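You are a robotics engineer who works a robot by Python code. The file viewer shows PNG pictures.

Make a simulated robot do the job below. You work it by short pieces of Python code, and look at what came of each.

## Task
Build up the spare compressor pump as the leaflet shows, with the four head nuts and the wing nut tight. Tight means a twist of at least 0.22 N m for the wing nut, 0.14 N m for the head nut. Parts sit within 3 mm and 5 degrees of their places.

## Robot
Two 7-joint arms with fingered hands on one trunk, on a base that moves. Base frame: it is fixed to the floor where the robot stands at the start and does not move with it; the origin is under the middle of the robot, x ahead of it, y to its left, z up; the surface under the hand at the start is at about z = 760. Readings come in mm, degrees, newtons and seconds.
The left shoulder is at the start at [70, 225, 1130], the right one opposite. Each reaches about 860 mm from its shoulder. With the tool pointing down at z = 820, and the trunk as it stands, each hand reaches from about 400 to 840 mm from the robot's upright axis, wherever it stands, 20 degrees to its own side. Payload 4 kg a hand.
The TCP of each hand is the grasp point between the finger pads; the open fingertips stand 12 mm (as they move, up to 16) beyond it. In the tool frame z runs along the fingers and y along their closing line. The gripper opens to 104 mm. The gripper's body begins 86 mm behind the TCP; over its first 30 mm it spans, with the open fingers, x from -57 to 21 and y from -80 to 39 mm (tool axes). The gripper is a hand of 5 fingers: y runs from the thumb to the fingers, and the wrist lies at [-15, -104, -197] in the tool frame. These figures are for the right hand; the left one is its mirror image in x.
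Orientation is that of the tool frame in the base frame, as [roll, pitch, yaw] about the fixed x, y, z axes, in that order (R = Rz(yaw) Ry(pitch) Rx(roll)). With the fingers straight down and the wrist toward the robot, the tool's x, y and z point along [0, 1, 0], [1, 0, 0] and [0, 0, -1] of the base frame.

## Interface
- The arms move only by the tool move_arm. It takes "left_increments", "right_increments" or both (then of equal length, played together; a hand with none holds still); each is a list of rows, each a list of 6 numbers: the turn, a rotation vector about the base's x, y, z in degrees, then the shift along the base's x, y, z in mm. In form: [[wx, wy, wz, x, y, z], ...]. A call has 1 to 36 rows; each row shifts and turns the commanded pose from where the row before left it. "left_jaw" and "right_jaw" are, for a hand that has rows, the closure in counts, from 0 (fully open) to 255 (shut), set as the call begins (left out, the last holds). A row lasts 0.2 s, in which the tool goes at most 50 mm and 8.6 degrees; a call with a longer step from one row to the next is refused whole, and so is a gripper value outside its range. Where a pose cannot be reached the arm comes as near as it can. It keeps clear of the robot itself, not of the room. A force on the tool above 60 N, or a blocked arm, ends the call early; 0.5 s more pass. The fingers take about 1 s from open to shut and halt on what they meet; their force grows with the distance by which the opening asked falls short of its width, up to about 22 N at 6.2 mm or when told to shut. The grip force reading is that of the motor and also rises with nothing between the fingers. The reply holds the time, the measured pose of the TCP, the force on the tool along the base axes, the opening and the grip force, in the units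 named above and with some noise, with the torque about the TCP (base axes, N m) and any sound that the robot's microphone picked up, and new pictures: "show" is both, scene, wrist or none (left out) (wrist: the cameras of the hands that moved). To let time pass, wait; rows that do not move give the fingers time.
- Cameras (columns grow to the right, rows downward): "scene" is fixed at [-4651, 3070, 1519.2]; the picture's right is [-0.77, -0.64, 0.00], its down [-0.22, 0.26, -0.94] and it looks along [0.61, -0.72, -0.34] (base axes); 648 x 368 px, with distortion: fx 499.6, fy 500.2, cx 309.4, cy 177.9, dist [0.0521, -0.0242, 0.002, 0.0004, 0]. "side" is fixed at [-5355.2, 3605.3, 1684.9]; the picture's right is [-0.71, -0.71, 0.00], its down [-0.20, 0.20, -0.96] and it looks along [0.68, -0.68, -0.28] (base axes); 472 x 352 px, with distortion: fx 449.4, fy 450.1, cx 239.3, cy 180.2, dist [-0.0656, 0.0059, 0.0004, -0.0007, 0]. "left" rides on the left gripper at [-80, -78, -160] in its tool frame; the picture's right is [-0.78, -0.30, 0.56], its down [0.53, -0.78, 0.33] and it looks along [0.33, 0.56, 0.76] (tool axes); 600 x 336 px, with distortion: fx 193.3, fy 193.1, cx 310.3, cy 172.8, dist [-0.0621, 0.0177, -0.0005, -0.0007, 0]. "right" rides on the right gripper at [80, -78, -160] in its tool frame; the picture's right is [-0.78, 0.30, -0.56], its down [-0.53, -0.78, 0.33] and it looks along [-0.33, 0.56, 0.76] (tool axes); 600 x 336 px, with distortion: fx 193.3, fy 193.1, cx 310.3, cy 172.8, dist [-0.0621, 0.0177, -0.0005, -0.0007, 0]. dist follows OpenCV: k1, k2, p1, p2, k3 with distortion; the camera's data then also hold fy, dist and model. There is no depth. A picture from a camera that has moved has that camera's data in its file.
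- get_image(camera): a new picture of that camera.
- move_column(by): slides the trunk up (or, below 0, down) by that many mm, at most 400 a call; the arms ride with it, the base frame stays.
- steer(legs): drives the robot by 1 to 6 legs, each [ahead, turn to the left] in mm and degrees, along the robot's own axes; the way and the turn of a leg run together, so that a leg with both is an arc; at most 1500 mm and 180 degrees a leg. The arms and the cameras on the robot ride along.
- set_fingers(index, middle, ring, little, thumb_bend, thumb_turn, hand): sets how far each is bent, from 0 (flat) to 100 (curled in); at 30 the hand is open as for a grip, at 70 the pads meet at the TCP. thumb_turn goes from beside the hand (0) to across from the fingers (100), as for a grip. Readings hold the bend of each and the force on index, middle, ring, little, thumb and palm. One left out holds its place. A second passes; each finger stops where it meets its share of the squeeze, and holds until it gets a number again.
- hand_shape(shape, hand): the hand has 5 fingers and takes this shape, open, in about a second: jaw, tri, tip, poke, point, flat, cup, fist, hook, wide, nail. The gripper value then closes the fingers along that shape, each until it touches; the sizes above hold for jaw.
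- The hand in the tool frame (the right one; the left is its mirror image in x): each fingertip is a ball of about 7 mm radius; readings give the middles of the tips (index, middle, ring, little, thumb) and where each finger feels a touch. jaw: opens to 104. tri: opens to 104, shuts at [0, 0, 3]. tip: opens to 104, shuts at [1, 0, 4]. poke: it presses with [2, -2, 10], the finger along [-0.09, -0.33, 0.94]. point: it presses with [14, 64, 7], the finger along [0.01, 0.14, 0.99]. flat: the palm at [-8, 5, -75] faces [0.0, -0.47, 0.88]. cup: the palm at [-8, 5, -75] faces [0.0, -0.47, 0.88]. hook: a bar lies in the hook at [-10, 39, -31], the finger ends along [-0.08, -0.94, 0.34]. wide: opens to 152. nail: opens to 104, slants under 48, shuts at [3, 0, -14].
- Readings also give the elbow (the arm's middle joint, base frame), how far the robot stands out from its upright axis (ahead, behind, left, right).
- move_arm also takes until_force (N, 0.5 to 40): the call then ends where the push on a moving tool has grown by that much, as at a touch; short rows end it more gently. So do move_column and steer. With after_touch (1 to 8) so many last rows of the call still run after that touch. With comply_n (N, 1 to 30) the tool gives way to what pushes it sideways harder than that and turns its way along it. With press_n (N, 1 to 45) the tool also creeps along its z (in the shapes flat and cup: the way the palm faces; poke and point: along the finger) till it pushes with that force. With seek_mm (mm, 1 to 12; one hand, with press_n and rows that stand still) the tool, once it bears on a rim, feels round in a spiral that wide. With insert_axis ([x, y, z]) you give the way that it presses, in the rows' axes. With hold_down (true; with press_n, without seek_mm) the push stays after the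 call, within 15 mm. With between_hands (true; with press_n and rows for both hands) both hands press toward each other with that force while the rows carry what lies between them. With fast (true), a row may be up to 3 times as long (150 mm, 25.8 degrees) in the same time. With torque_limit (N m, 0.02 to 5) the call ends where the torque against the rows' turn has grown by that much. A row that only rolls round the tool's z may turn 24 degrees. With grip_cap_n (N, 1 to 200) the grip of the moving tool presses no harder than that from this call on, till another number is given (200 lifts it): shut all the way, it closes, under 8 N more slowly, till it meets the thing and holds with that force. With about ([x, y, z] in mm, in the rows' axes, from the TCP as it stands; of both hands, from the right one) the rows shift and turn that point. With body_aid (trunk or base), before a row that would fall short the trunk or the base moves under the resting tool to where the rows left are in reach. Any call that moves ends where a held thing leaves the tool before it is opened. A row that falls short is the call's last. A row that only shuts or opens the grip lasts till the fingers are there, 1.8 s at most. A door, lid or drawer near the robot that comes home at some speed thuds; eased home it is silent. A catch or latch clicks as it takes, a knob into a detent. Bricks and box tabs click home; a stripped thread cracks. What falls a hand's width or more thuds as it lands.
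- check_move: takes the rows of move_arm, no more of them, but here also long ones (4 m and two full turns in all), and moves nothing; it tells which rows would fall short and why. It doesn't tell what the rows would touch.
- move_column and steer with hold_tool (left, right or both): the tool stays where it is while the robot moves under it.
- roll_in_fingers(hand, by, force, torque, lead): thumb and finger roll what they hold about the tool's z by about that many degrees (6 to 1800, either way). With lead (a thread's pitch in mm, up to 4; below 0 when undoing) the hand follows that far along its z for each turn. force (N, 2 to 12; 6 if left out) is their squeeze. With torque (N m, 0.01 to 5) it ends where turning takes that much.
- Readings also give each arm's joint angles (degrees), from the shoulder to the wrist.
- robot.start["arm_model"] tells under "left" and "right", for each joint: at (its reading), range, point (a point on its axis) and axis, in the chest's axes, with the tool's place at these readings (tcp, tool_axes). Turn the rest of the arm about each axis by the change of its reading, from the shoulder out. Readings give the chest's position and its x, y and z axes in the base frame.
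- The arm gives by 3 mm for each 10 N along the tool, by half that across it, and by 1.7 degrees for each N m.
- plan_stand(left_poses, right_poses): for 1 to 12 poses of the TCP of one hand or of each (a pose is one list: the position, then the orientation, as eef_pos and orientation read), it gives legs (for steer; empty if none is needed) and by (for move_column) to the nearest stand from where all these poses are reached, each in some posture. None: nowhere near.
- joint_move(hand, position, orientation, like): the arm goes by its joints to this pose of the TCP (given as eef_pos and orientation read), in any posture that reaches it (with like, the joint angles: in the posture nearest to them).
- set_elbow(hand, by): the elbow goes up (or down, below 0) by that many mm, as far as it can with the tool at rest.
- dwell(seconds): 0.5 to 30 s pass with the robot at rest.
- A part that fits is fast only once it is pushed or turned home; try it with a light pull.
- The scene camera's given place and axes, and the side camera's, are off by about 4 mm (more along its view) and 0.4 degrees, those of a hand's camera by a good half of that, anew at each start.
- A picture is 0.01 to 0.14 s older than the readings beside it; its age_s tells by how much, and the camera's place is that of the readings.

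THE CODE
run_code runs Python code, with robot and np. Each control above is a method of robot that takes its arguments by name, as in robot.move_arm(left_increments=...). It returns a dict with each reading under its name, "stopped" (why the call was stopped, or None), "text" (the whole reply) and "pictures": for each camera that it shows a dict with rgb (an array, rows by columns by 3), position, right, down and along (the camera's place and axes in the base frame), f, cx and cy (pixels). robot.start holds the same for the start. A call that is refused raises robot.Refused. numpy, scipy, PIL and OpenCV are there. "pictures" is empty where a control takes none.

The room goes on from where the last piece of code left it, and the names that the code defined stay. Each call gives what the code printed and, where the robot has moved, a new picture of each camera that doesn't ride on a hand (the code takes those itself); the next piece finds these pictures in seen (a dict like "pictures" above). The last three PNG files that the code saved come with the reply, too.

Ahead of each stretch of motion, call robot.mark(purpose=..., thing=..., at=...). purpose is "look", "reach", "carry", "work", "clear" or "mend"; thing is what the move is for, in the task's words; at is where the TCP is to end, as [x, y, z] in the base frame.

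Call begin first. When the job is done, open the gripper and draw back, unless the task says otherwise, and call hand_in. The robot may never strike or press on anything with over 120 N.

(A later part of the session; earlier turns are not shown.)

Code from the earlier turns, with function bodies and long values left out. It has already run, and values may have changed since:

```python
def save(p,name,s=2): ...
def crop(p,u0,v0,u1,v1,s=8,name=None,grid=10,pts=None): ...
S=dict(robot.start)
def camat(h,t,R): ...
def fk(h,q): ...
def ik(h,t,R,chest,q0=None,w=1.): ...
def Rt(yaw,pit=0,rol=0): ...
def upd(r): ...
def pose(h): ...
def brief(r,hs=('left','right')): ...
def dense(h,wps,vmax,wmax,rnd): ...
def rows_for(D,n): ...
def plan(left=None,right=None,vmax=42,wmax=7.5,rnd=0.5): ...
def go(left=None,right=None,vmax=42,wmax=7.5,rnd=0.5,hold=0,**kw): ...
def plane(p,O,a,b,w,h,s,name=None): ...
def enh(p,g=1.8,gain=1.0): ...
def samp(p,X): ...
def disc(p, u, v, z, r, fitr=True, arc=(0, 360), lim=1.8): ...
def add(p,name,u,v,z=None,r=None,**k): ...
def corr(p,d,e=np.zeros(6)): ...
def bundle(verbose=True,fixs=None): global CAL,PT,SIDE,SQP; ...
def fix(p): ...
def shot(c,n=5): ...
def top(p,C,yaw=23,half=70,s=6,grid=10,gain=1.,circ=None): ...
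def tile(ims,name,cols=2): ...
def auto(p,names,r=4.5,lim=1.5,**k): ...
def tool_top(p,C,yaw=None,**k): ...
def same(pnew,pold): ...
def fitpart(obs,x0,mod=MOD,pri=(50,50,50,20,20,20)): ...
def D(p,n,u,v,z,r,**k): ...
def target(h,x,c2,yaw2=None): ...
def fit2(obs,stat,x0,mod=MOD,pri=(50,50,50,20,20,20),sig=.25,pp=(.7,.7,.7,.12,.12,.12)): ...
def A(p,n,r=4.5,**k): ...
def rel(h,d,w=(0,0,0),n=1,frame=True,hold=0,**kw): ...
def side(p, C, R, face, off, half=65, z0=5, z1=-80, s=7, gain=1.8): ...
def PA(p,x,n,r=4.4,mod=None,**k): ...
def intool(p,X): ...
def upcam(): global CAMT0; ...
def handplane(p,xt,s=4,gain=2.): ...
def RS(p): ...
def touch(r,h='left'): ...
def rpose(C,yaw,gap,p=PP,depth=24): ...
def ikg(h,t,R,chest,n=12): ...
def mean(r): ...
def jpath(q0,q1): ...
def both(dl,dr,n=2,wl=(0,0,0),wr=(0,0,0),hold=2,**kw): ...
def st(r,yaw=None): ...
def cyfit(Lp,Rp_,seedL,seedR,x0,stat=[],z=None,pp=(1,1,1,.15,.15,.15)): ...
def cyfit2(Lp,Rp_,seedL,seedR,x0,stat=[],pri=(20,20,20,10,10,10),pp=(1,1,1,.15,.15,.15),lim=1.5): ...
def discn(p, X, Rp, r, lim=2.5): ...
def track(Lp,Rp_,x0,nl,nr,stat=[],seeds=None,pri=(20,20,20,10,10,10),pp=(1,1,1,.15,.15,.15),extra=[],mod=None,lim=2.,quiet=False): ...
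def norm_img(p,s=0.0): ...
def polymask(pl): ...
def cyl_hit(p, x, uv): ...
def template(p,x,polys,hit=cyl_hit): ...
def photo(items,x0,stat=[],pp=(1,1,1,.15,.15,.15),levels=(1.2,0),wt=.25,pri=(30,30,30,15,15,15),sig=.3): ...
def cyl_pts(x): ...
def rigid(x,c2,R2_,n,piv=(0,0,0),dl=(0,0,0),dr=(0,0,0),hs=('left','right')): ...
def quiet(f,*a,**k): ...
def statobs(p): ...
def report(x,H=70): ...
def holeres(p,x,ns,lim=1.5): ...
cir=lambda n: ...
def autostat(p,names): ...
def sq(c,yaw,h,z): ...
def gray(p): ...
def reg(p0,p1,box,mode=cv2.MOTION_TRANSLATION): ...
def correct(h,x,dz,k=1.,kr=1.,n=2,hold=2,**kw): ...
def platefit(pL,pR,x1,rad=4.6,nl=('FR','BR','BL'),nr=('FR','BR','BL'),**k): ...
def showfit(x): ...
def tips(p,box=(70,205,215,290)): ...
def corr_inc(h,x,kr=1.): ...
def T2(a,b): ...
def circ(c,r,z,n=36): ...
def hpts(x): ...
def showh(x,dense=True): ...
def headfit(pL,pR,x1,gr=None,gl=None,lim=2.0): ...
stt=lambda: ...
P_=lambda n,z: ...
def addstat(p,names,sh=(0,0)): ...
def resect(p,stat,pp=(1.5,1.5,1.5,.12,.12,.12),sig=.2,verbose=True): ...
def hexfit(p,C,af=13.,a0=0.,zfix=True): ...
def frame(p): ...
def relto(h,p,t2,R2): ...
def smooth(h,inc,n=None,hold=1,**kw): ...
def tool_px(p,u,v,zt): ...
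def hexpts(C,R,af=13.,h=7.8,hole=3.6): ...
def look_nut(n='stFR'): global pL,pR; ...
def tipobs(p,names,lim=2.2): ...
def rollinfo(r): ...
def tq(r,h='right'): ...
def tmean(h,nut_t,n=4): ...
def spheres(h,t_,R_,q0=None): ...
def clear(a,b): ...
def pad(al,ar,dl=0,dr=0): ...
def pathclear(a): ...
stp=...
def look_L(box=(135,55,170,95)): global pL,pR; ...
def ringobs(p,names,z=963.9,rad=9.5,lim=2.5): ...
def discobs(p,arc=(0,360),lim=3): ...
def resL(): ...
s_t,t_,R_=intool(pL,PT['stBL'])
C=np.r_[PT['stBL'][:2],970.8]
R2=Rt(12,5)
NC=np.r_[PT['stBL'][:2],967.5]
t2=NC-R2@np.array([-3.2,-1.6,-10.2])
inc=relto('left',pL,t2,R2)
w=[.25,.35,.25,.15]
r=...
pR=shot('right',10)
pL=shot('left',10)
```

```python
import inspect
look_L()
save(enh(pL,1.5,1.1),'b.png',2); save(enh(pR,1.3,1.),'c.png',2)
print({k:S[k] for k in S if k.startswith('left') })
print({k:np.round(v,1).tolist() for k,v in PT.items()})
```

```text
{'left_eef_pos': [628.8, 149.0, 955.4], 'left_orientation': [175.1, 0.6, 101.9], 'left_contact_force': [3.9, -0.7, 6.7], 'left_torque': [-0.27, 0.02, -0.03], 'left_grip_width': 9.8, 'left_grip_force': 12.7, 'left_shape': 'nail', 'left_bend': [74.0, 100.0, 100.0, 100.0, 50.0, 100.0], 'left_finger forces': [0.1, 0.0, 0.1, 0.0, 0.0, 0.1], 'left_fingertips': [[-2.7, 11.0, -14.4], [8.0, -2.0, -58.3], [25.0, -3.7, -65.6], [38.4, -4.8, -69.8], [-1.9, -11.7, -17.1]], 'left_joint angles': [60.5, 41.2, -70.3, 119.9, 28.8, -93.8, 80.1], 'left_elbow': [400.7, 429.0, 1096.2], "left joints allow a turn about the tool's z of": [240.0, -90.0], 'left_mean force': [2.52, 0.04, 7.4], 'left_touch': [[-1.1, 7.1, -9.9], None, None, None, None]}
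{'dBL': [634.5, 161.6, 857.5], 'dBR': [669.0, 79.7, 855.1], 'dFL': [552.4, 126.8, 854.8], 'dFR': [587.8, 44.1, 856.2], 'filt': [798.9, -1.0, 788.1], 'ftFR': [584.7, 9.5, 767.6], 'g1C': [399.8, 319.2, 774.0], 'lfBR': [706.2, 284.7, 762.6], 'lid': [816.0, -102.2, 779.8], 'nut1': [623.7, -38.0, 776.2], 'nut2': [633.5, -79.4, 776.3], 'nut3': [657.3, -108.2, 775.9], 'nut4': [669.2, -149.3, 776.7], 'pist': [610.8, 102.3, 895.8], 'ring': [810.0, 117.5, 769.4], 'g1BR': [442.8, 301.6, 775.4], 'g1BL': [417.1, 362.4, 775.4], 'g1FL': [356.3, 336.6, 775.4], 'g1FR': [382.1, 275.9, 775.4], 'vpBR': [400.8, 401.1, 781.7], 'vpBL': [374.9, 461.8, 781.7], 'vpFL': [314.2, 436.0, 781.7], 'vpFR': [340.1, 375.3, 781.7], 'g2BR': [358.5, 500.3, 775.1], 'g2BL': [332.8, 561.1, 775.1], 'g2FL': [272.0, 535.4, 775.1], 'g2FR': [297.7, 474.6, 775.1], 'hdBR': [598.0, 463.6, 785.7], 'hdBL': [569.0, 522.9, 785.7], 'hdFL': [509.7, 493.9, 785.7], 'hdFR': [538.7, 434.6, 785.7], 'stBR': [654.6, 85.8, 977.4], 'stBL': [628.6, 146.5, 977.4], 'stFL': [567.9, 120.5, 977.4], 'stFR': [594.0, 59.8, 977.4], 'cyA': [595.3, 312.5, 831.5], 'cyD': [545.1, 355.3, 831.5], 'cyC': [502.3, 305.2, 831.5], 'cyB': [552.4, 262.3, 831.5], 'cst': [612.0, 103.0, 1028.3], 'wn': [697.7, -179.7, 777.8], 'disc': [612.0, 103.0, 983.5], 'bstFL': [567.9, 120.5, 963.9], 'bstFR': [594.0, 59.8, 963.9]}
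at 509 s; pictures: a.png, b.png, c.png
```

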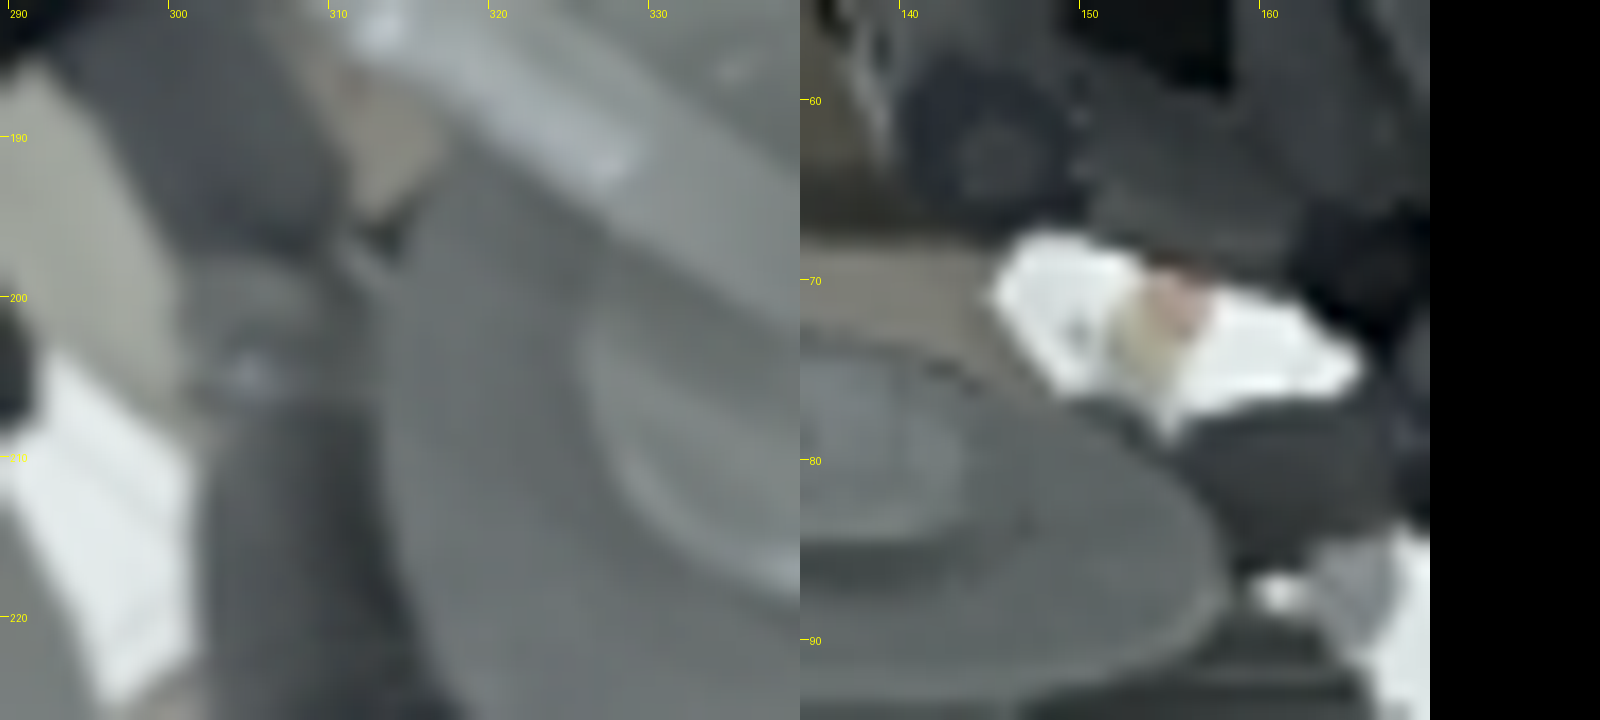

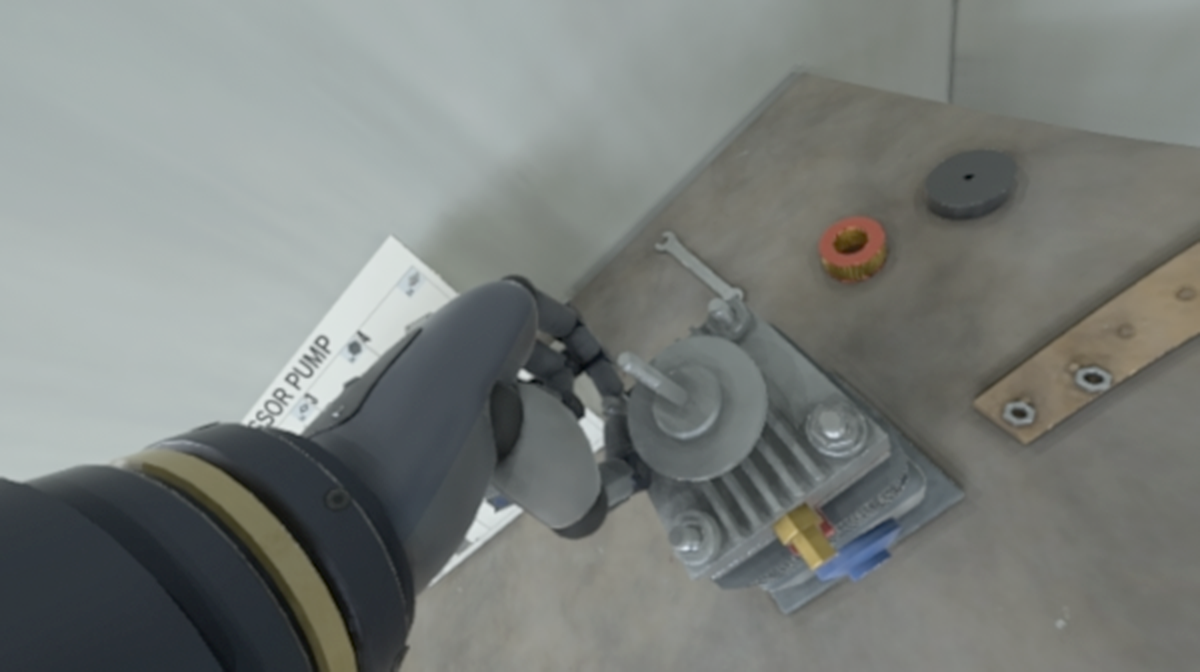

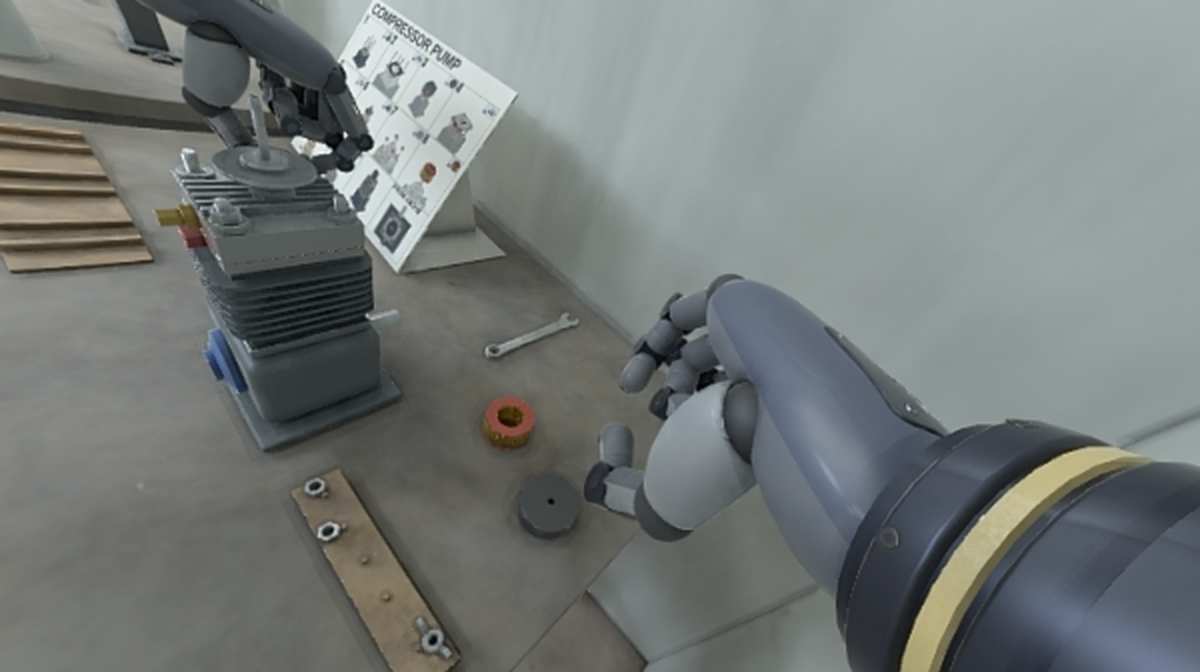

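```python
robot.mark(purpose='work',thing='head nut',at=[629,149,957])
r=upd(robot.move_arm(left_increments=[[0]*6]*8,left_jaw=255,grip_cap_n=200));brief(r,['left']);tq(r,'left')
look_L()
```

```text
t 510.6 stopped None
  left [628.4, 149.0, 956.4] [175.1, 0.7, 102.1] F [1.4, 0.4, 7.4] T [-0.34, 0.05, 0.07] w 9.3 g 21.5 ff [0.0, 0.0, 0.1, 0.0, 0.1, 0.0]
   F [1.02, 0.25, 6.92] T [-0.34, 0.05, 0.07] [] tips [-5.5, 11.8, -14.4] [-2.0, -11.0, -16.8] []
at 511 s; pictures: scene, side, a.png
```

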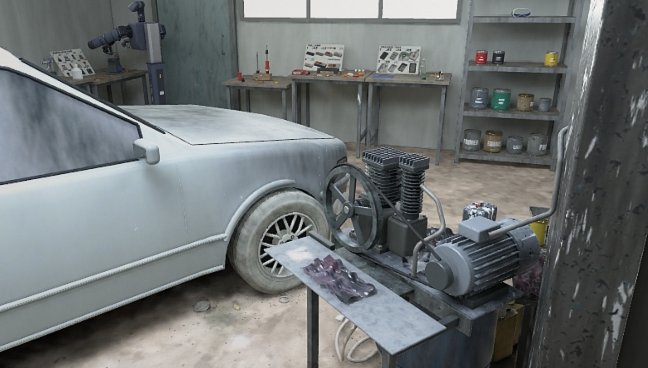

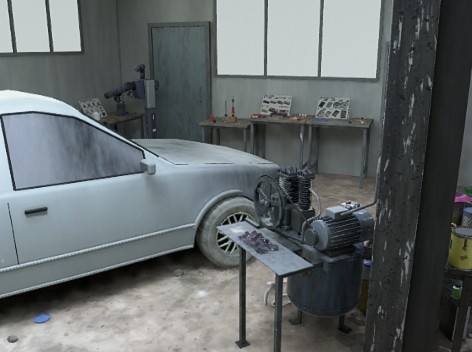

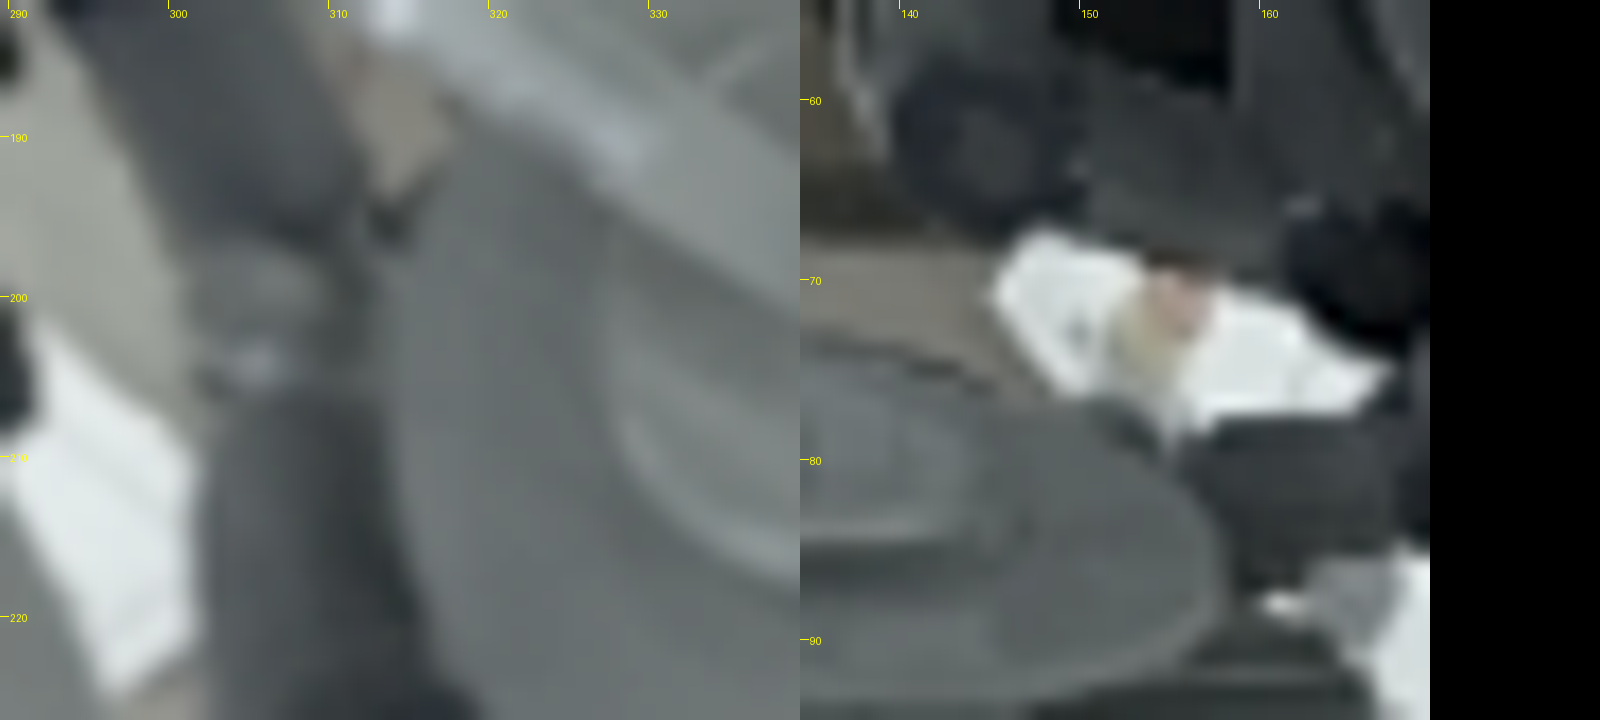

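```python
print(r['text'])
resL()
C=np.r_[PT['stBL'][:2],967.5]
print(intool(pL,C))
t_,R_=frame(pL)
tips=np.array(S['left_fingertips'])
pts=[t_+R_@tips[0],t_+R_@tips[4]]
print(np.round(pts,1))
hp=hexpts(np.r_[PT['stBL'][:2],970.6],10.) if False else None
def hx(z,a=10):
    return [np.r_[PT['stBL'][:2],z]+7.5*np.array([np.cos(np.radians(a+30+60*k)),np.sin(np.radians(a+30+60*k)),0]) for k in range(6)]
tile([crop(enh(pL,2.0,1.2),285,165,345,255,12,pts=pts+hx(970.6)+[PT['stBL']]),crop(enh(pL,2.0,1.2),285,165,345,255,12)],'a.png')
crop(enh(pR,1.8,1.1),90,20,200,110,10,'b.png',pts=pts+[PT['stBL']])
```

```text
time: 510.6
left_eef_pos: [628.4, 149.0, 956.4]
left_orientation: [175.1, 0.7, 102.1]
left_contact_force: [1.4, 0.4, 7.4]
left_mean force: [1.02, 0.25, 6.92]
left_torque: [-0.34, 0.05, 0.07]
left_grip_width: 9.3
left_grip_force: 21.5
left_shape: nail
left_bend: [74.0, 100.0, 100.0, 100.0, 50.0, 100.0]
left_finger forces: [0.0, 0.0, 0.1, 0.0, 0.1, 0.0]
left_fingertips: [[-5.5, 11.8, -14.4], [8.0, -2.0, -58.3], [25.6, -3.6, -64.9], [38.4, -4.8, -69.8], [-2.0, -11.0, -16.8]]
left_joint angles: [60.4, 41.3, -70.2, 120.0, 28.8, -93.8, 80.2]
left_elbow: [400.2, 430.4, 1097.3]
right_eef_pos: [776.5, -149.7, 1001.4]
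right_orientation: [161.1, -17.3, 148.2]
right_contact_force: [0.7, 0.1, 0.2]
right_mean force: [-0.04, 0.24, 0.06]
right_torque: [0.0, 0.04, -0.01]
right_grip_width: 17.5
right_grip_force: 0.0
right_shape: nail
right_bend: [72.0, 93.0, 95.0, 96.0, 50.0, 100.0]
right_finger forces: [0.0, 0.0, 0.0, 0.0, 0.0, 0.0]
right_fingertips: [[2.7, 16.8, -12.6], [-7.4, -4.9, -46.3], [-24.7, -6.7, -55.7], [-37.1, -8.5, -61.0], [3.0, -17.2, -14.9]]
right_joint angles: [74.3, 35.4, -72.4, 56.0, 125.7, -57.6, -46.1]
right_elbow: [441.5, -402.0, 1148.5]
left joints allow a turn about the tool's z of: [240.0, -90.0]
trunk travel left (down, up): [-714.0, 226.0]
robot x, y, heading: [101.2, -1.7, 0.0]
stands out: [745.0, 270.0, 501.0, 472.0]
chest position: [101.3, 1.0, 1218.5]
chest axes: [[1.0, 0.0002, 0.0005], [-0.0002, 1.0, 0.0], [-0.0005, 0.0, 1.0]]
resect [0.46, 0.33, -1.14, 0.02, -0.07, 0.11] bstFL(-1.4,1.0) bstFR(-0.0,-0.0) disc(0.0,-0.4) disc(0.0,-0.4) cst(0.3,0.2)
(array([ -2.3,  -0.1, -10.6]), array([629.1, 148.8, 956.9]), array([[-0.2,  1. ,  0.1],
       [ 1. ,  0.2,  0. ],
       [-0. ,  0.1, -1. ]]))
[[640.5 145.8 972.3]
 [617.4 144.5 972.8]]
at 511 s; pictures: a.png, b.png
```

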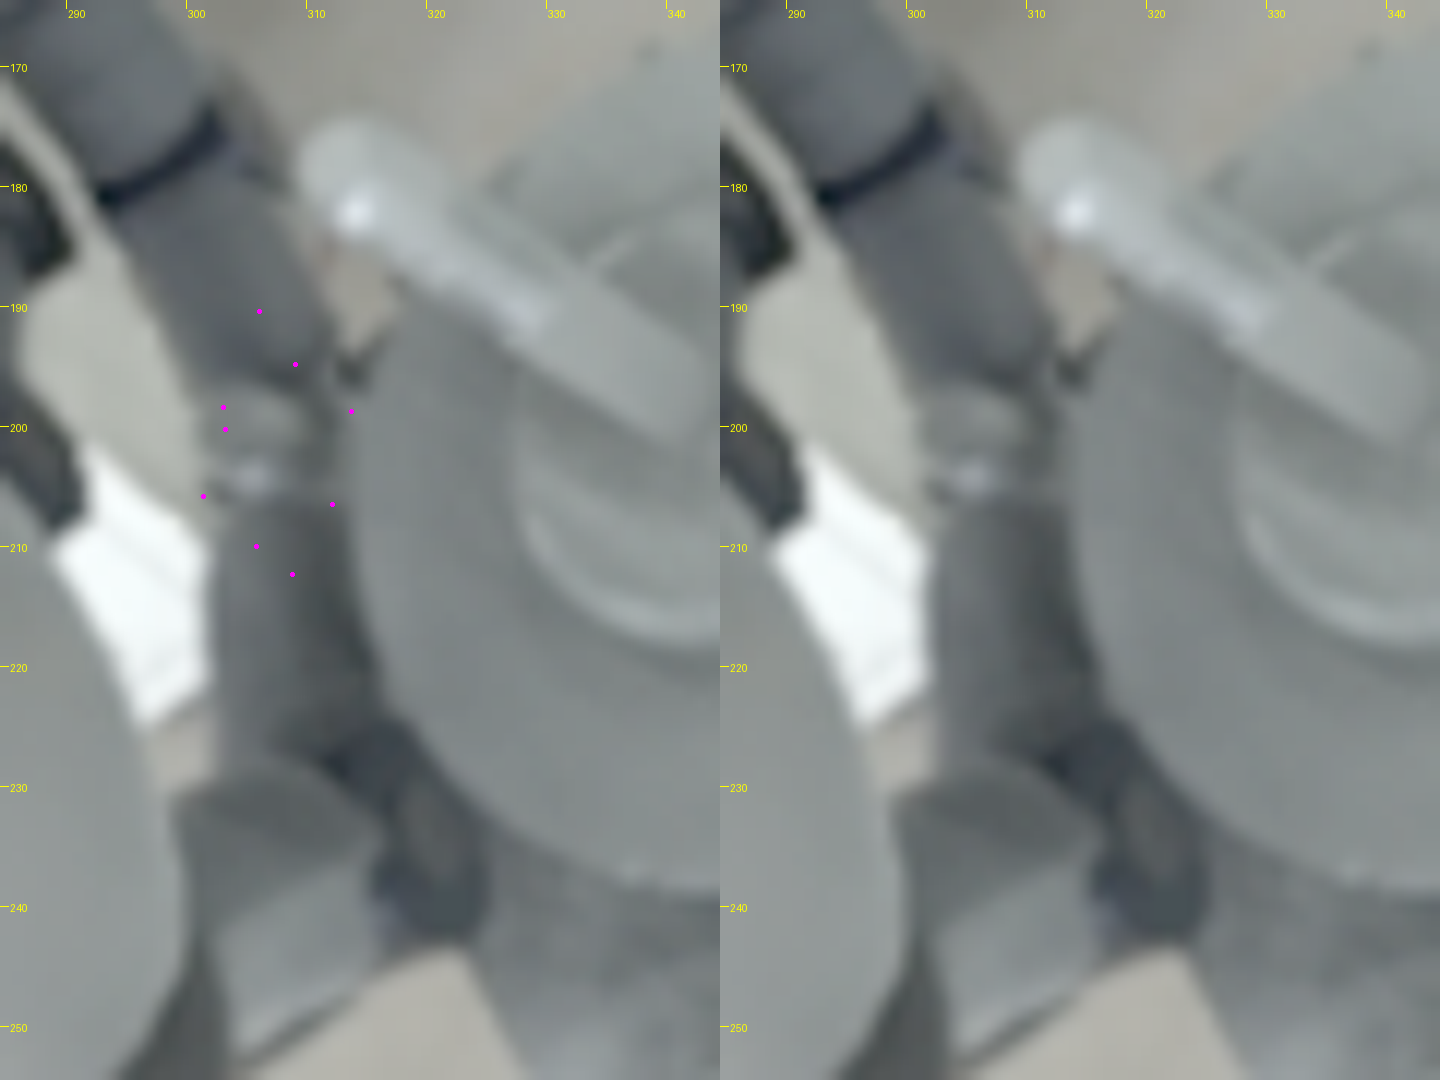

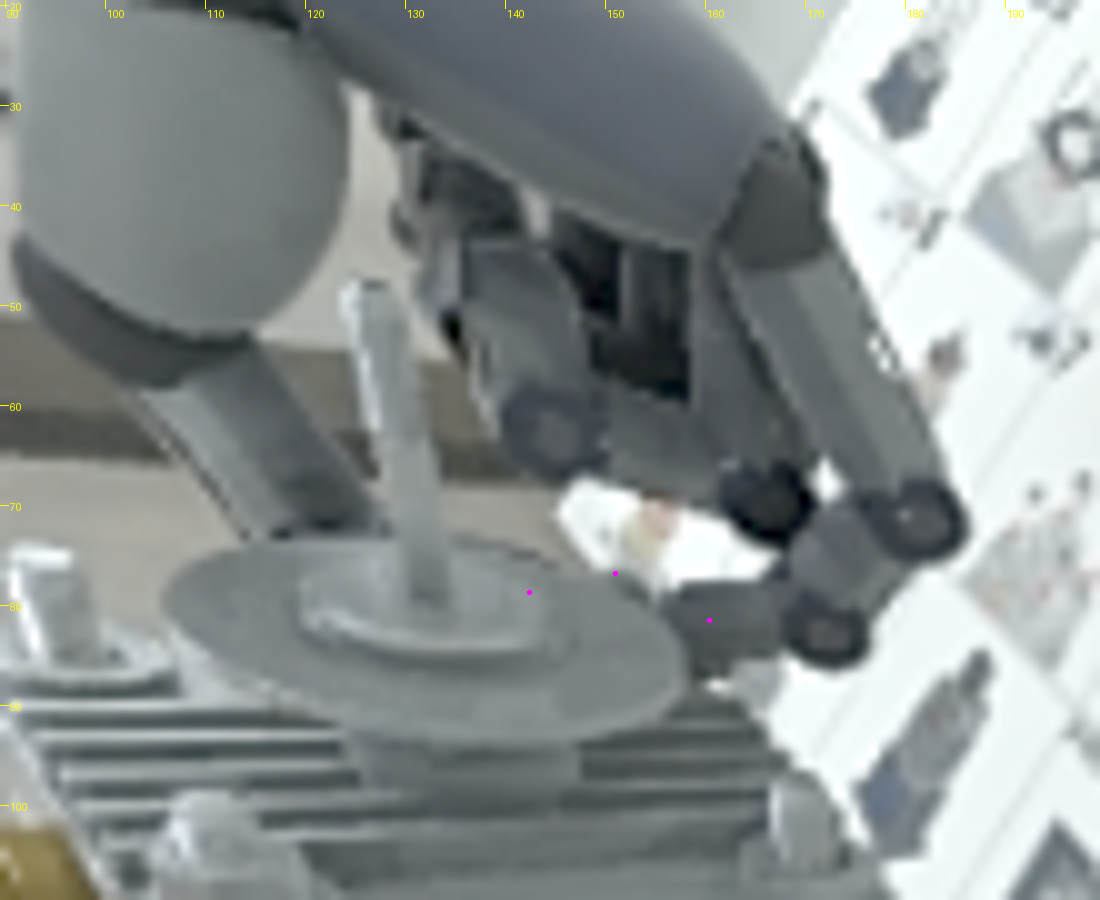

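```python
nutL=np.array([-2.3,-0.1,-10.6])
ab=(R_@nutL).round(2).tolist();print(ab)
r=upd(robot.move_arm(left_increments=[[0,0,-2.5,0,0,0]]*7+[[0]*6]*2,about=ab,torque_limit=0.17));brief(r,['left']);tq(r,'left')
look_L()
```

```text
[-0.51, -2.36, 10.58]
t 511.5 stopped stopped in row 3 (left hand): the torque grew by the amount asked; the commanded pose is now the measured one
  left [628.0, 148.8, 956.3] [175.0, 1.3, 100.2] F [-2.2, 1.4, 1.6] T [-0.34, 0.17, 0.05] w 8.4 g 21.9 ff [2.3, 0.0, 0.0, 0.0, 0.0, 0.0]
   F None T [-0.34, 0.17, 0.05] [] tips [-5.5, 10.4, -14.0] [-2.5, -11.0, -17.0] ['left_touch: [[-2.9, 5.0, -9.2], -, -, -, -]']
at 512 s; pictures: scene, side, a.png
```

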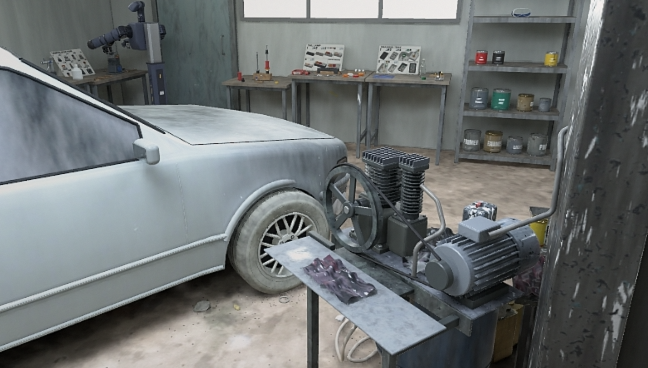

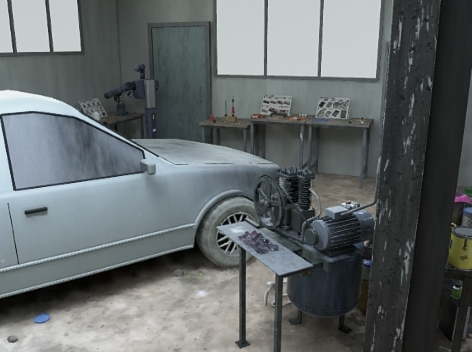

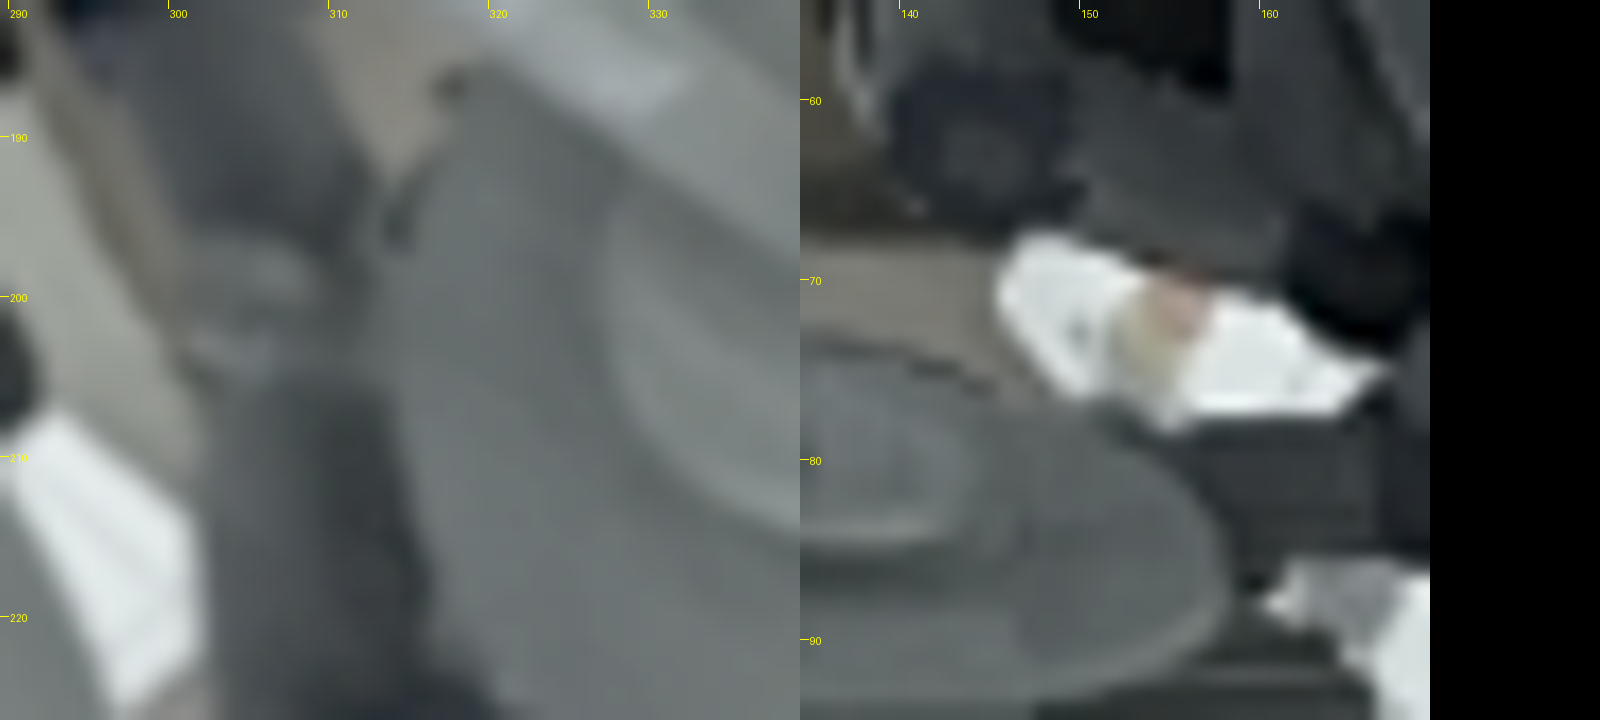

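```python
for i in range(3):
    r=upd(robot.dwell(seconds=0.5));brief(r,['left']);tq(r,'left')
resL();print(intool(pL,C))
t_,R_=frame(pL)
tips=np.array(S['left_fingertips'])
pts=[t_+R_@tips[0],t_+R_@tips[4]];print(np.round(pts,1))
tile([crop(enh(pL,2.0,1.2),285,165,345,255,12,pts=pts+hx(970.6)+[PT['stBL']]),crop(enh(pL,2.0,1.2),285,165,345,255,12)],'a.png')
crop(enh(pR,1.8,1.1),90,20,200,110,10,'b.png',pts=pts+[PT['stBL']])
```

```text
t 512.0 stopped None
  left [628.4, 147.5, 956.8] [175.0, 1.6, 99.9] F [-1.8, -0.3, 1.3] T [-0.4, 0.16, 0.04] w 7.6 g 0.1 ff [0.1, 0.1, 0.1, 0.0, 0.0, 0.0]
   F [-2.07, 0.74, 1.99] T [-0.4, 0.16, 0.04] [] tips [-2.0, 10.5, -14.1] [-2.4, -11.5, -14.9] []
t 512.5 stopped None
  left [628.7, 149.2, 959.2] [174.8, 1.0, 100.2] F [-3.9, 2.5, 11.5] T [0.0, -0.08, 0.05] w 7.7 g 13.4 ff [0.1, 0.1, 0.0, 0.0, 0.1, 0.0]
   F [-2.28, 0.28, 4.83] T [0.0, -0.08, 0.05] [] tips [-3.9, 11.1, -12.8] [-2.1, -11.2, -13.8] []
t 513.2 stopped None
  left [629.8, 150.0, 957.2] [174.4, 0.5, 100.2] F [1.4, 0.7, 4.7] T [0.14, -0.07, -0.01] w 7.9 g 22.1 ff [0.0, 0.0, 0.0, 0.1, 0.1, 0.0]
   F [0.79, 0.74, 4.31] T [0.14, -0.07, -0.01] [] tips [-4.9, 10.0, -13.6] [-1.9, -12.0, -14.6] []
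resect [-0.87, 0.77, -0.14, 0.12, 0.08, 0.04] bstFL(-0.0,-0.9) bstFR(0.3,0.6) disc(-0.0,-0.1) disc(-0.0,-0.1) cst(-0.2,0.2)
(array([ -2.4,  -0. , -11.8]), array([629.3, 148.8, 955.7]), array([[-0.2,  1. ,  0.1],
       [ 1. ,  0.2, -0. ],
       [-0. ,  0.1, -1. ]]))
[[638.7 145.8 970.2]
 [616.5 144.9 969.3]]
at 513 s; pictures: scene, side, a.png, b.png
```

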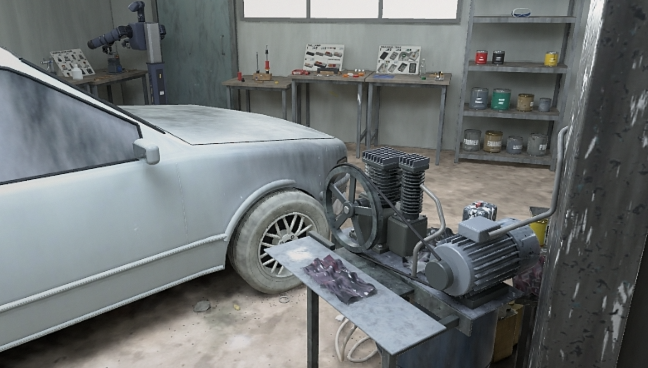

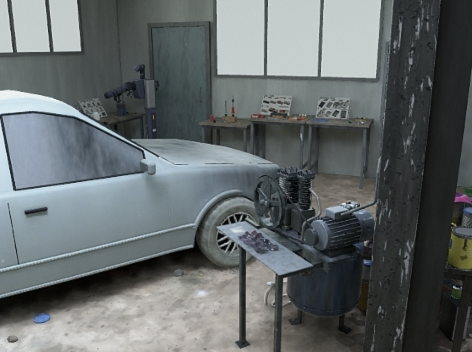

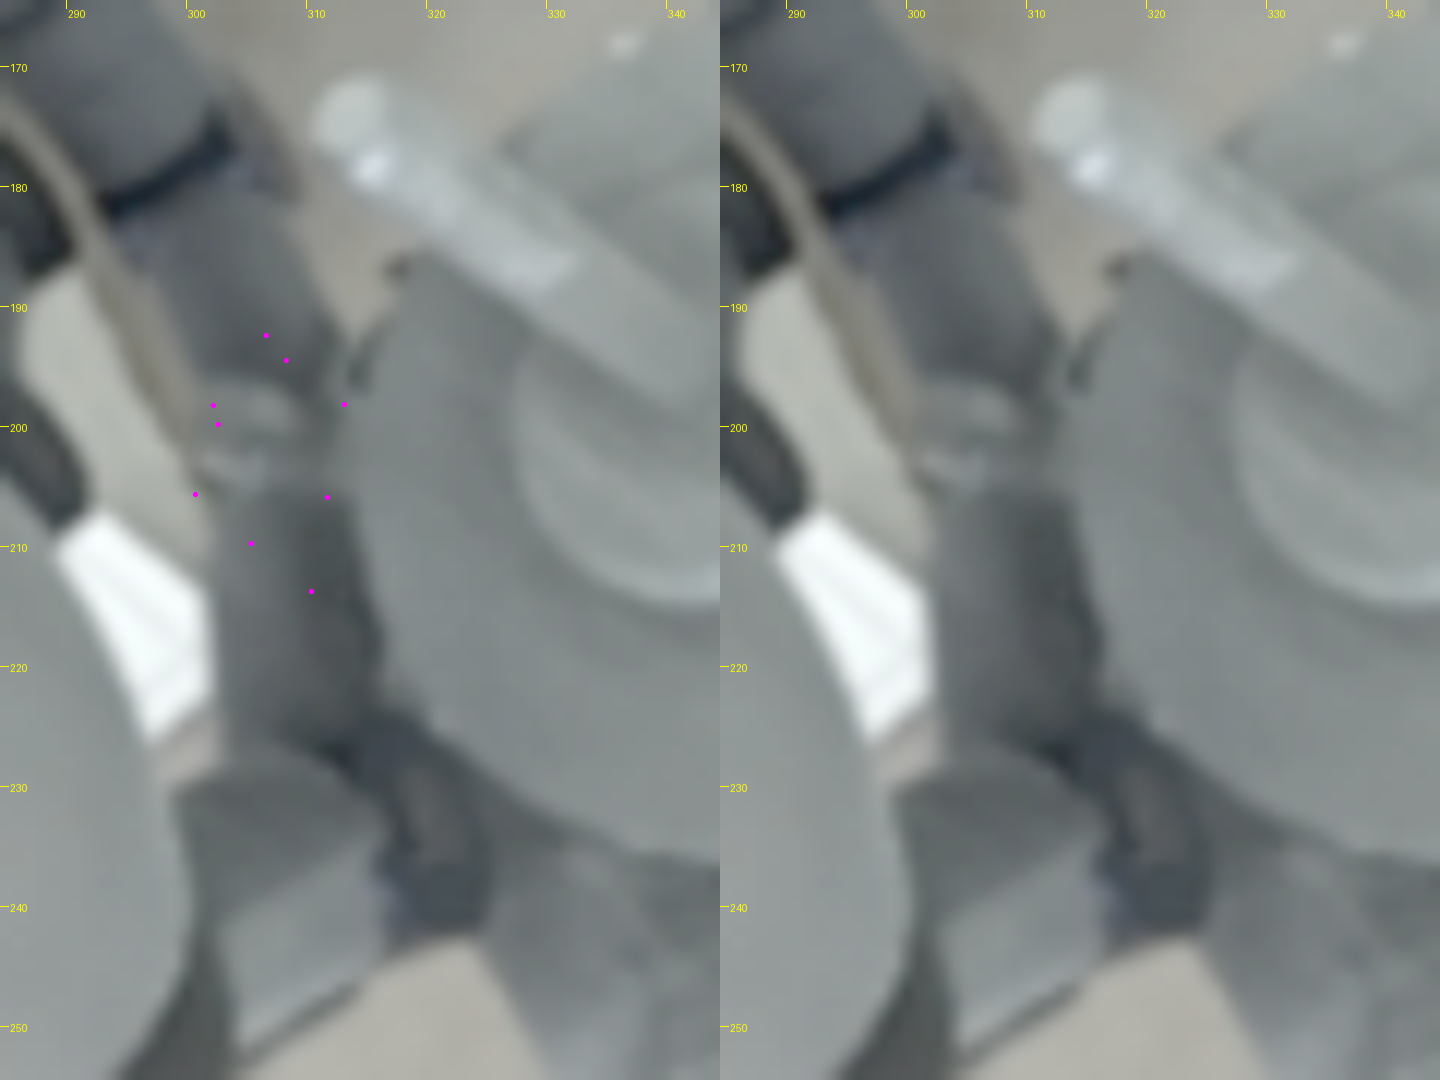

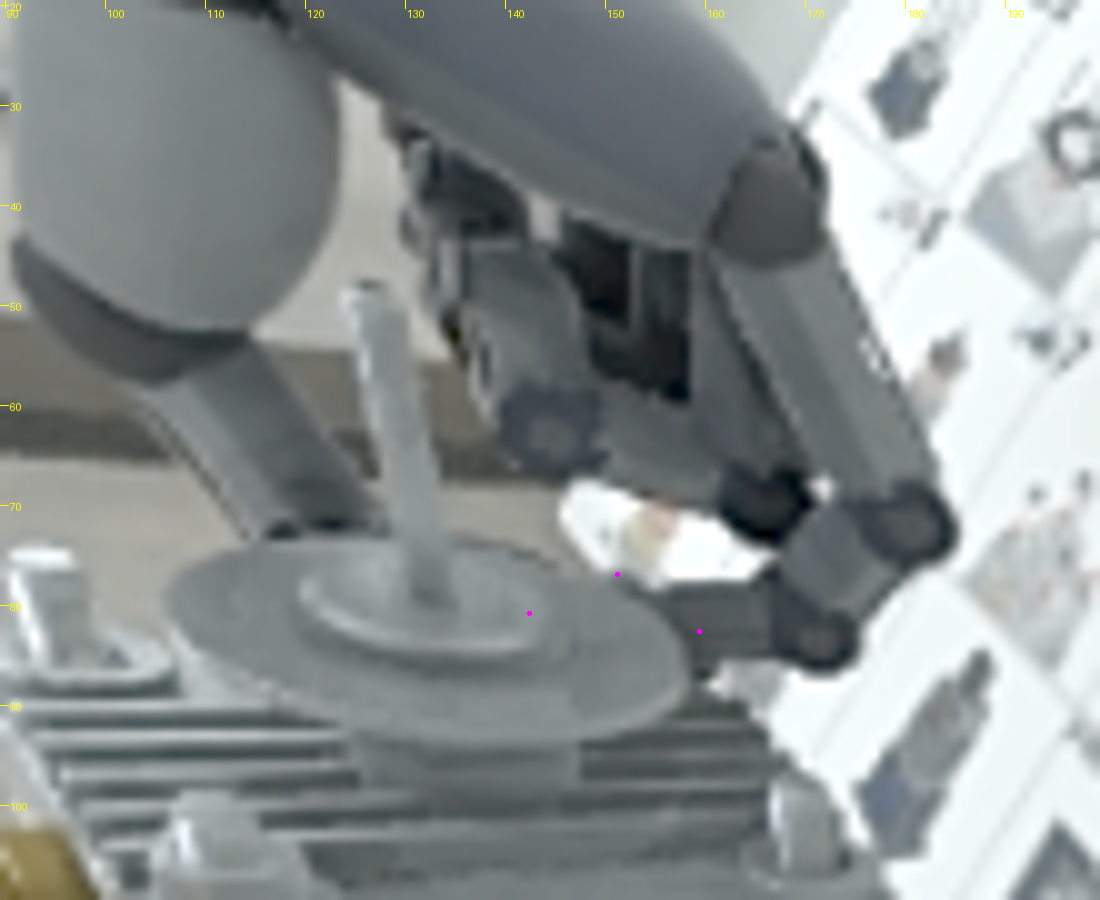

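```python
robot.mark(purpose='mend',thing='head nut',at=[629,149,957])
r=upd(robot.move_arm(left_increments=[[0]*6]*4,left_jaw=205));brief(r,['left']);tq(r,'left')
look_L();resL();print(intool(pL,C))
t_,R_=frame(pL)
tips=np.array(S['left_fingertips'])
pts=[t_+R_@tips[0],t_+R_@tips[4]];print(np.round(pts,1))
tile([crop(enh(pL,2.0,1.2),285,175,335,235,16,pts=pts+hx(970.6)+[PT['stBL']]),crop(enh(pL,2.0,1.2),285,175,335,235,16)],'a.png')
crop(enh(pR,1.8,1.1),90,20,200,110,10,'b.png',pts=pts+[PT['stBL']])
```

```text
t 515.2 stopped None
  left [629.8, 150.1, 957.0] [174.5, 0.6, 100.1] F [0.3, 0.3, 0.1] T [0.0, 0.01, 0.0] w 20.5 g 0.1 ff [0.0, 0.0, 0.0, 0.0, 0.0, 0.1]
   F [1.41, -0.55, 0.14] T [0.0, 0.01, 0.0] [] tips [-2.4, 17.1, -13.8] [-2.8, -17.1, -15.9] []
resect [-1.11, 0.98, -0.79, 0.04, 0.03, -0.1] bstFL(-0.3,-0.6) bstFR(1.4,-3.0) disc(0.0,0.4) disc(0.0,0.4) cst(-0.1,0.1)
(array([ -2.7,  -2.6, -11. ]), array([631.7, 149.7, 956.8]), array([[-0.2,  1. ,  0.1],
       [ 1. ,  0.2,  0. ],
       [-0. ,  0.1, -1. ]]))
[[647.6 150.3 972.1]
 [614.  143.8 971. ]]
at 515 s; pictures: scene, side, a.png, b.png
```

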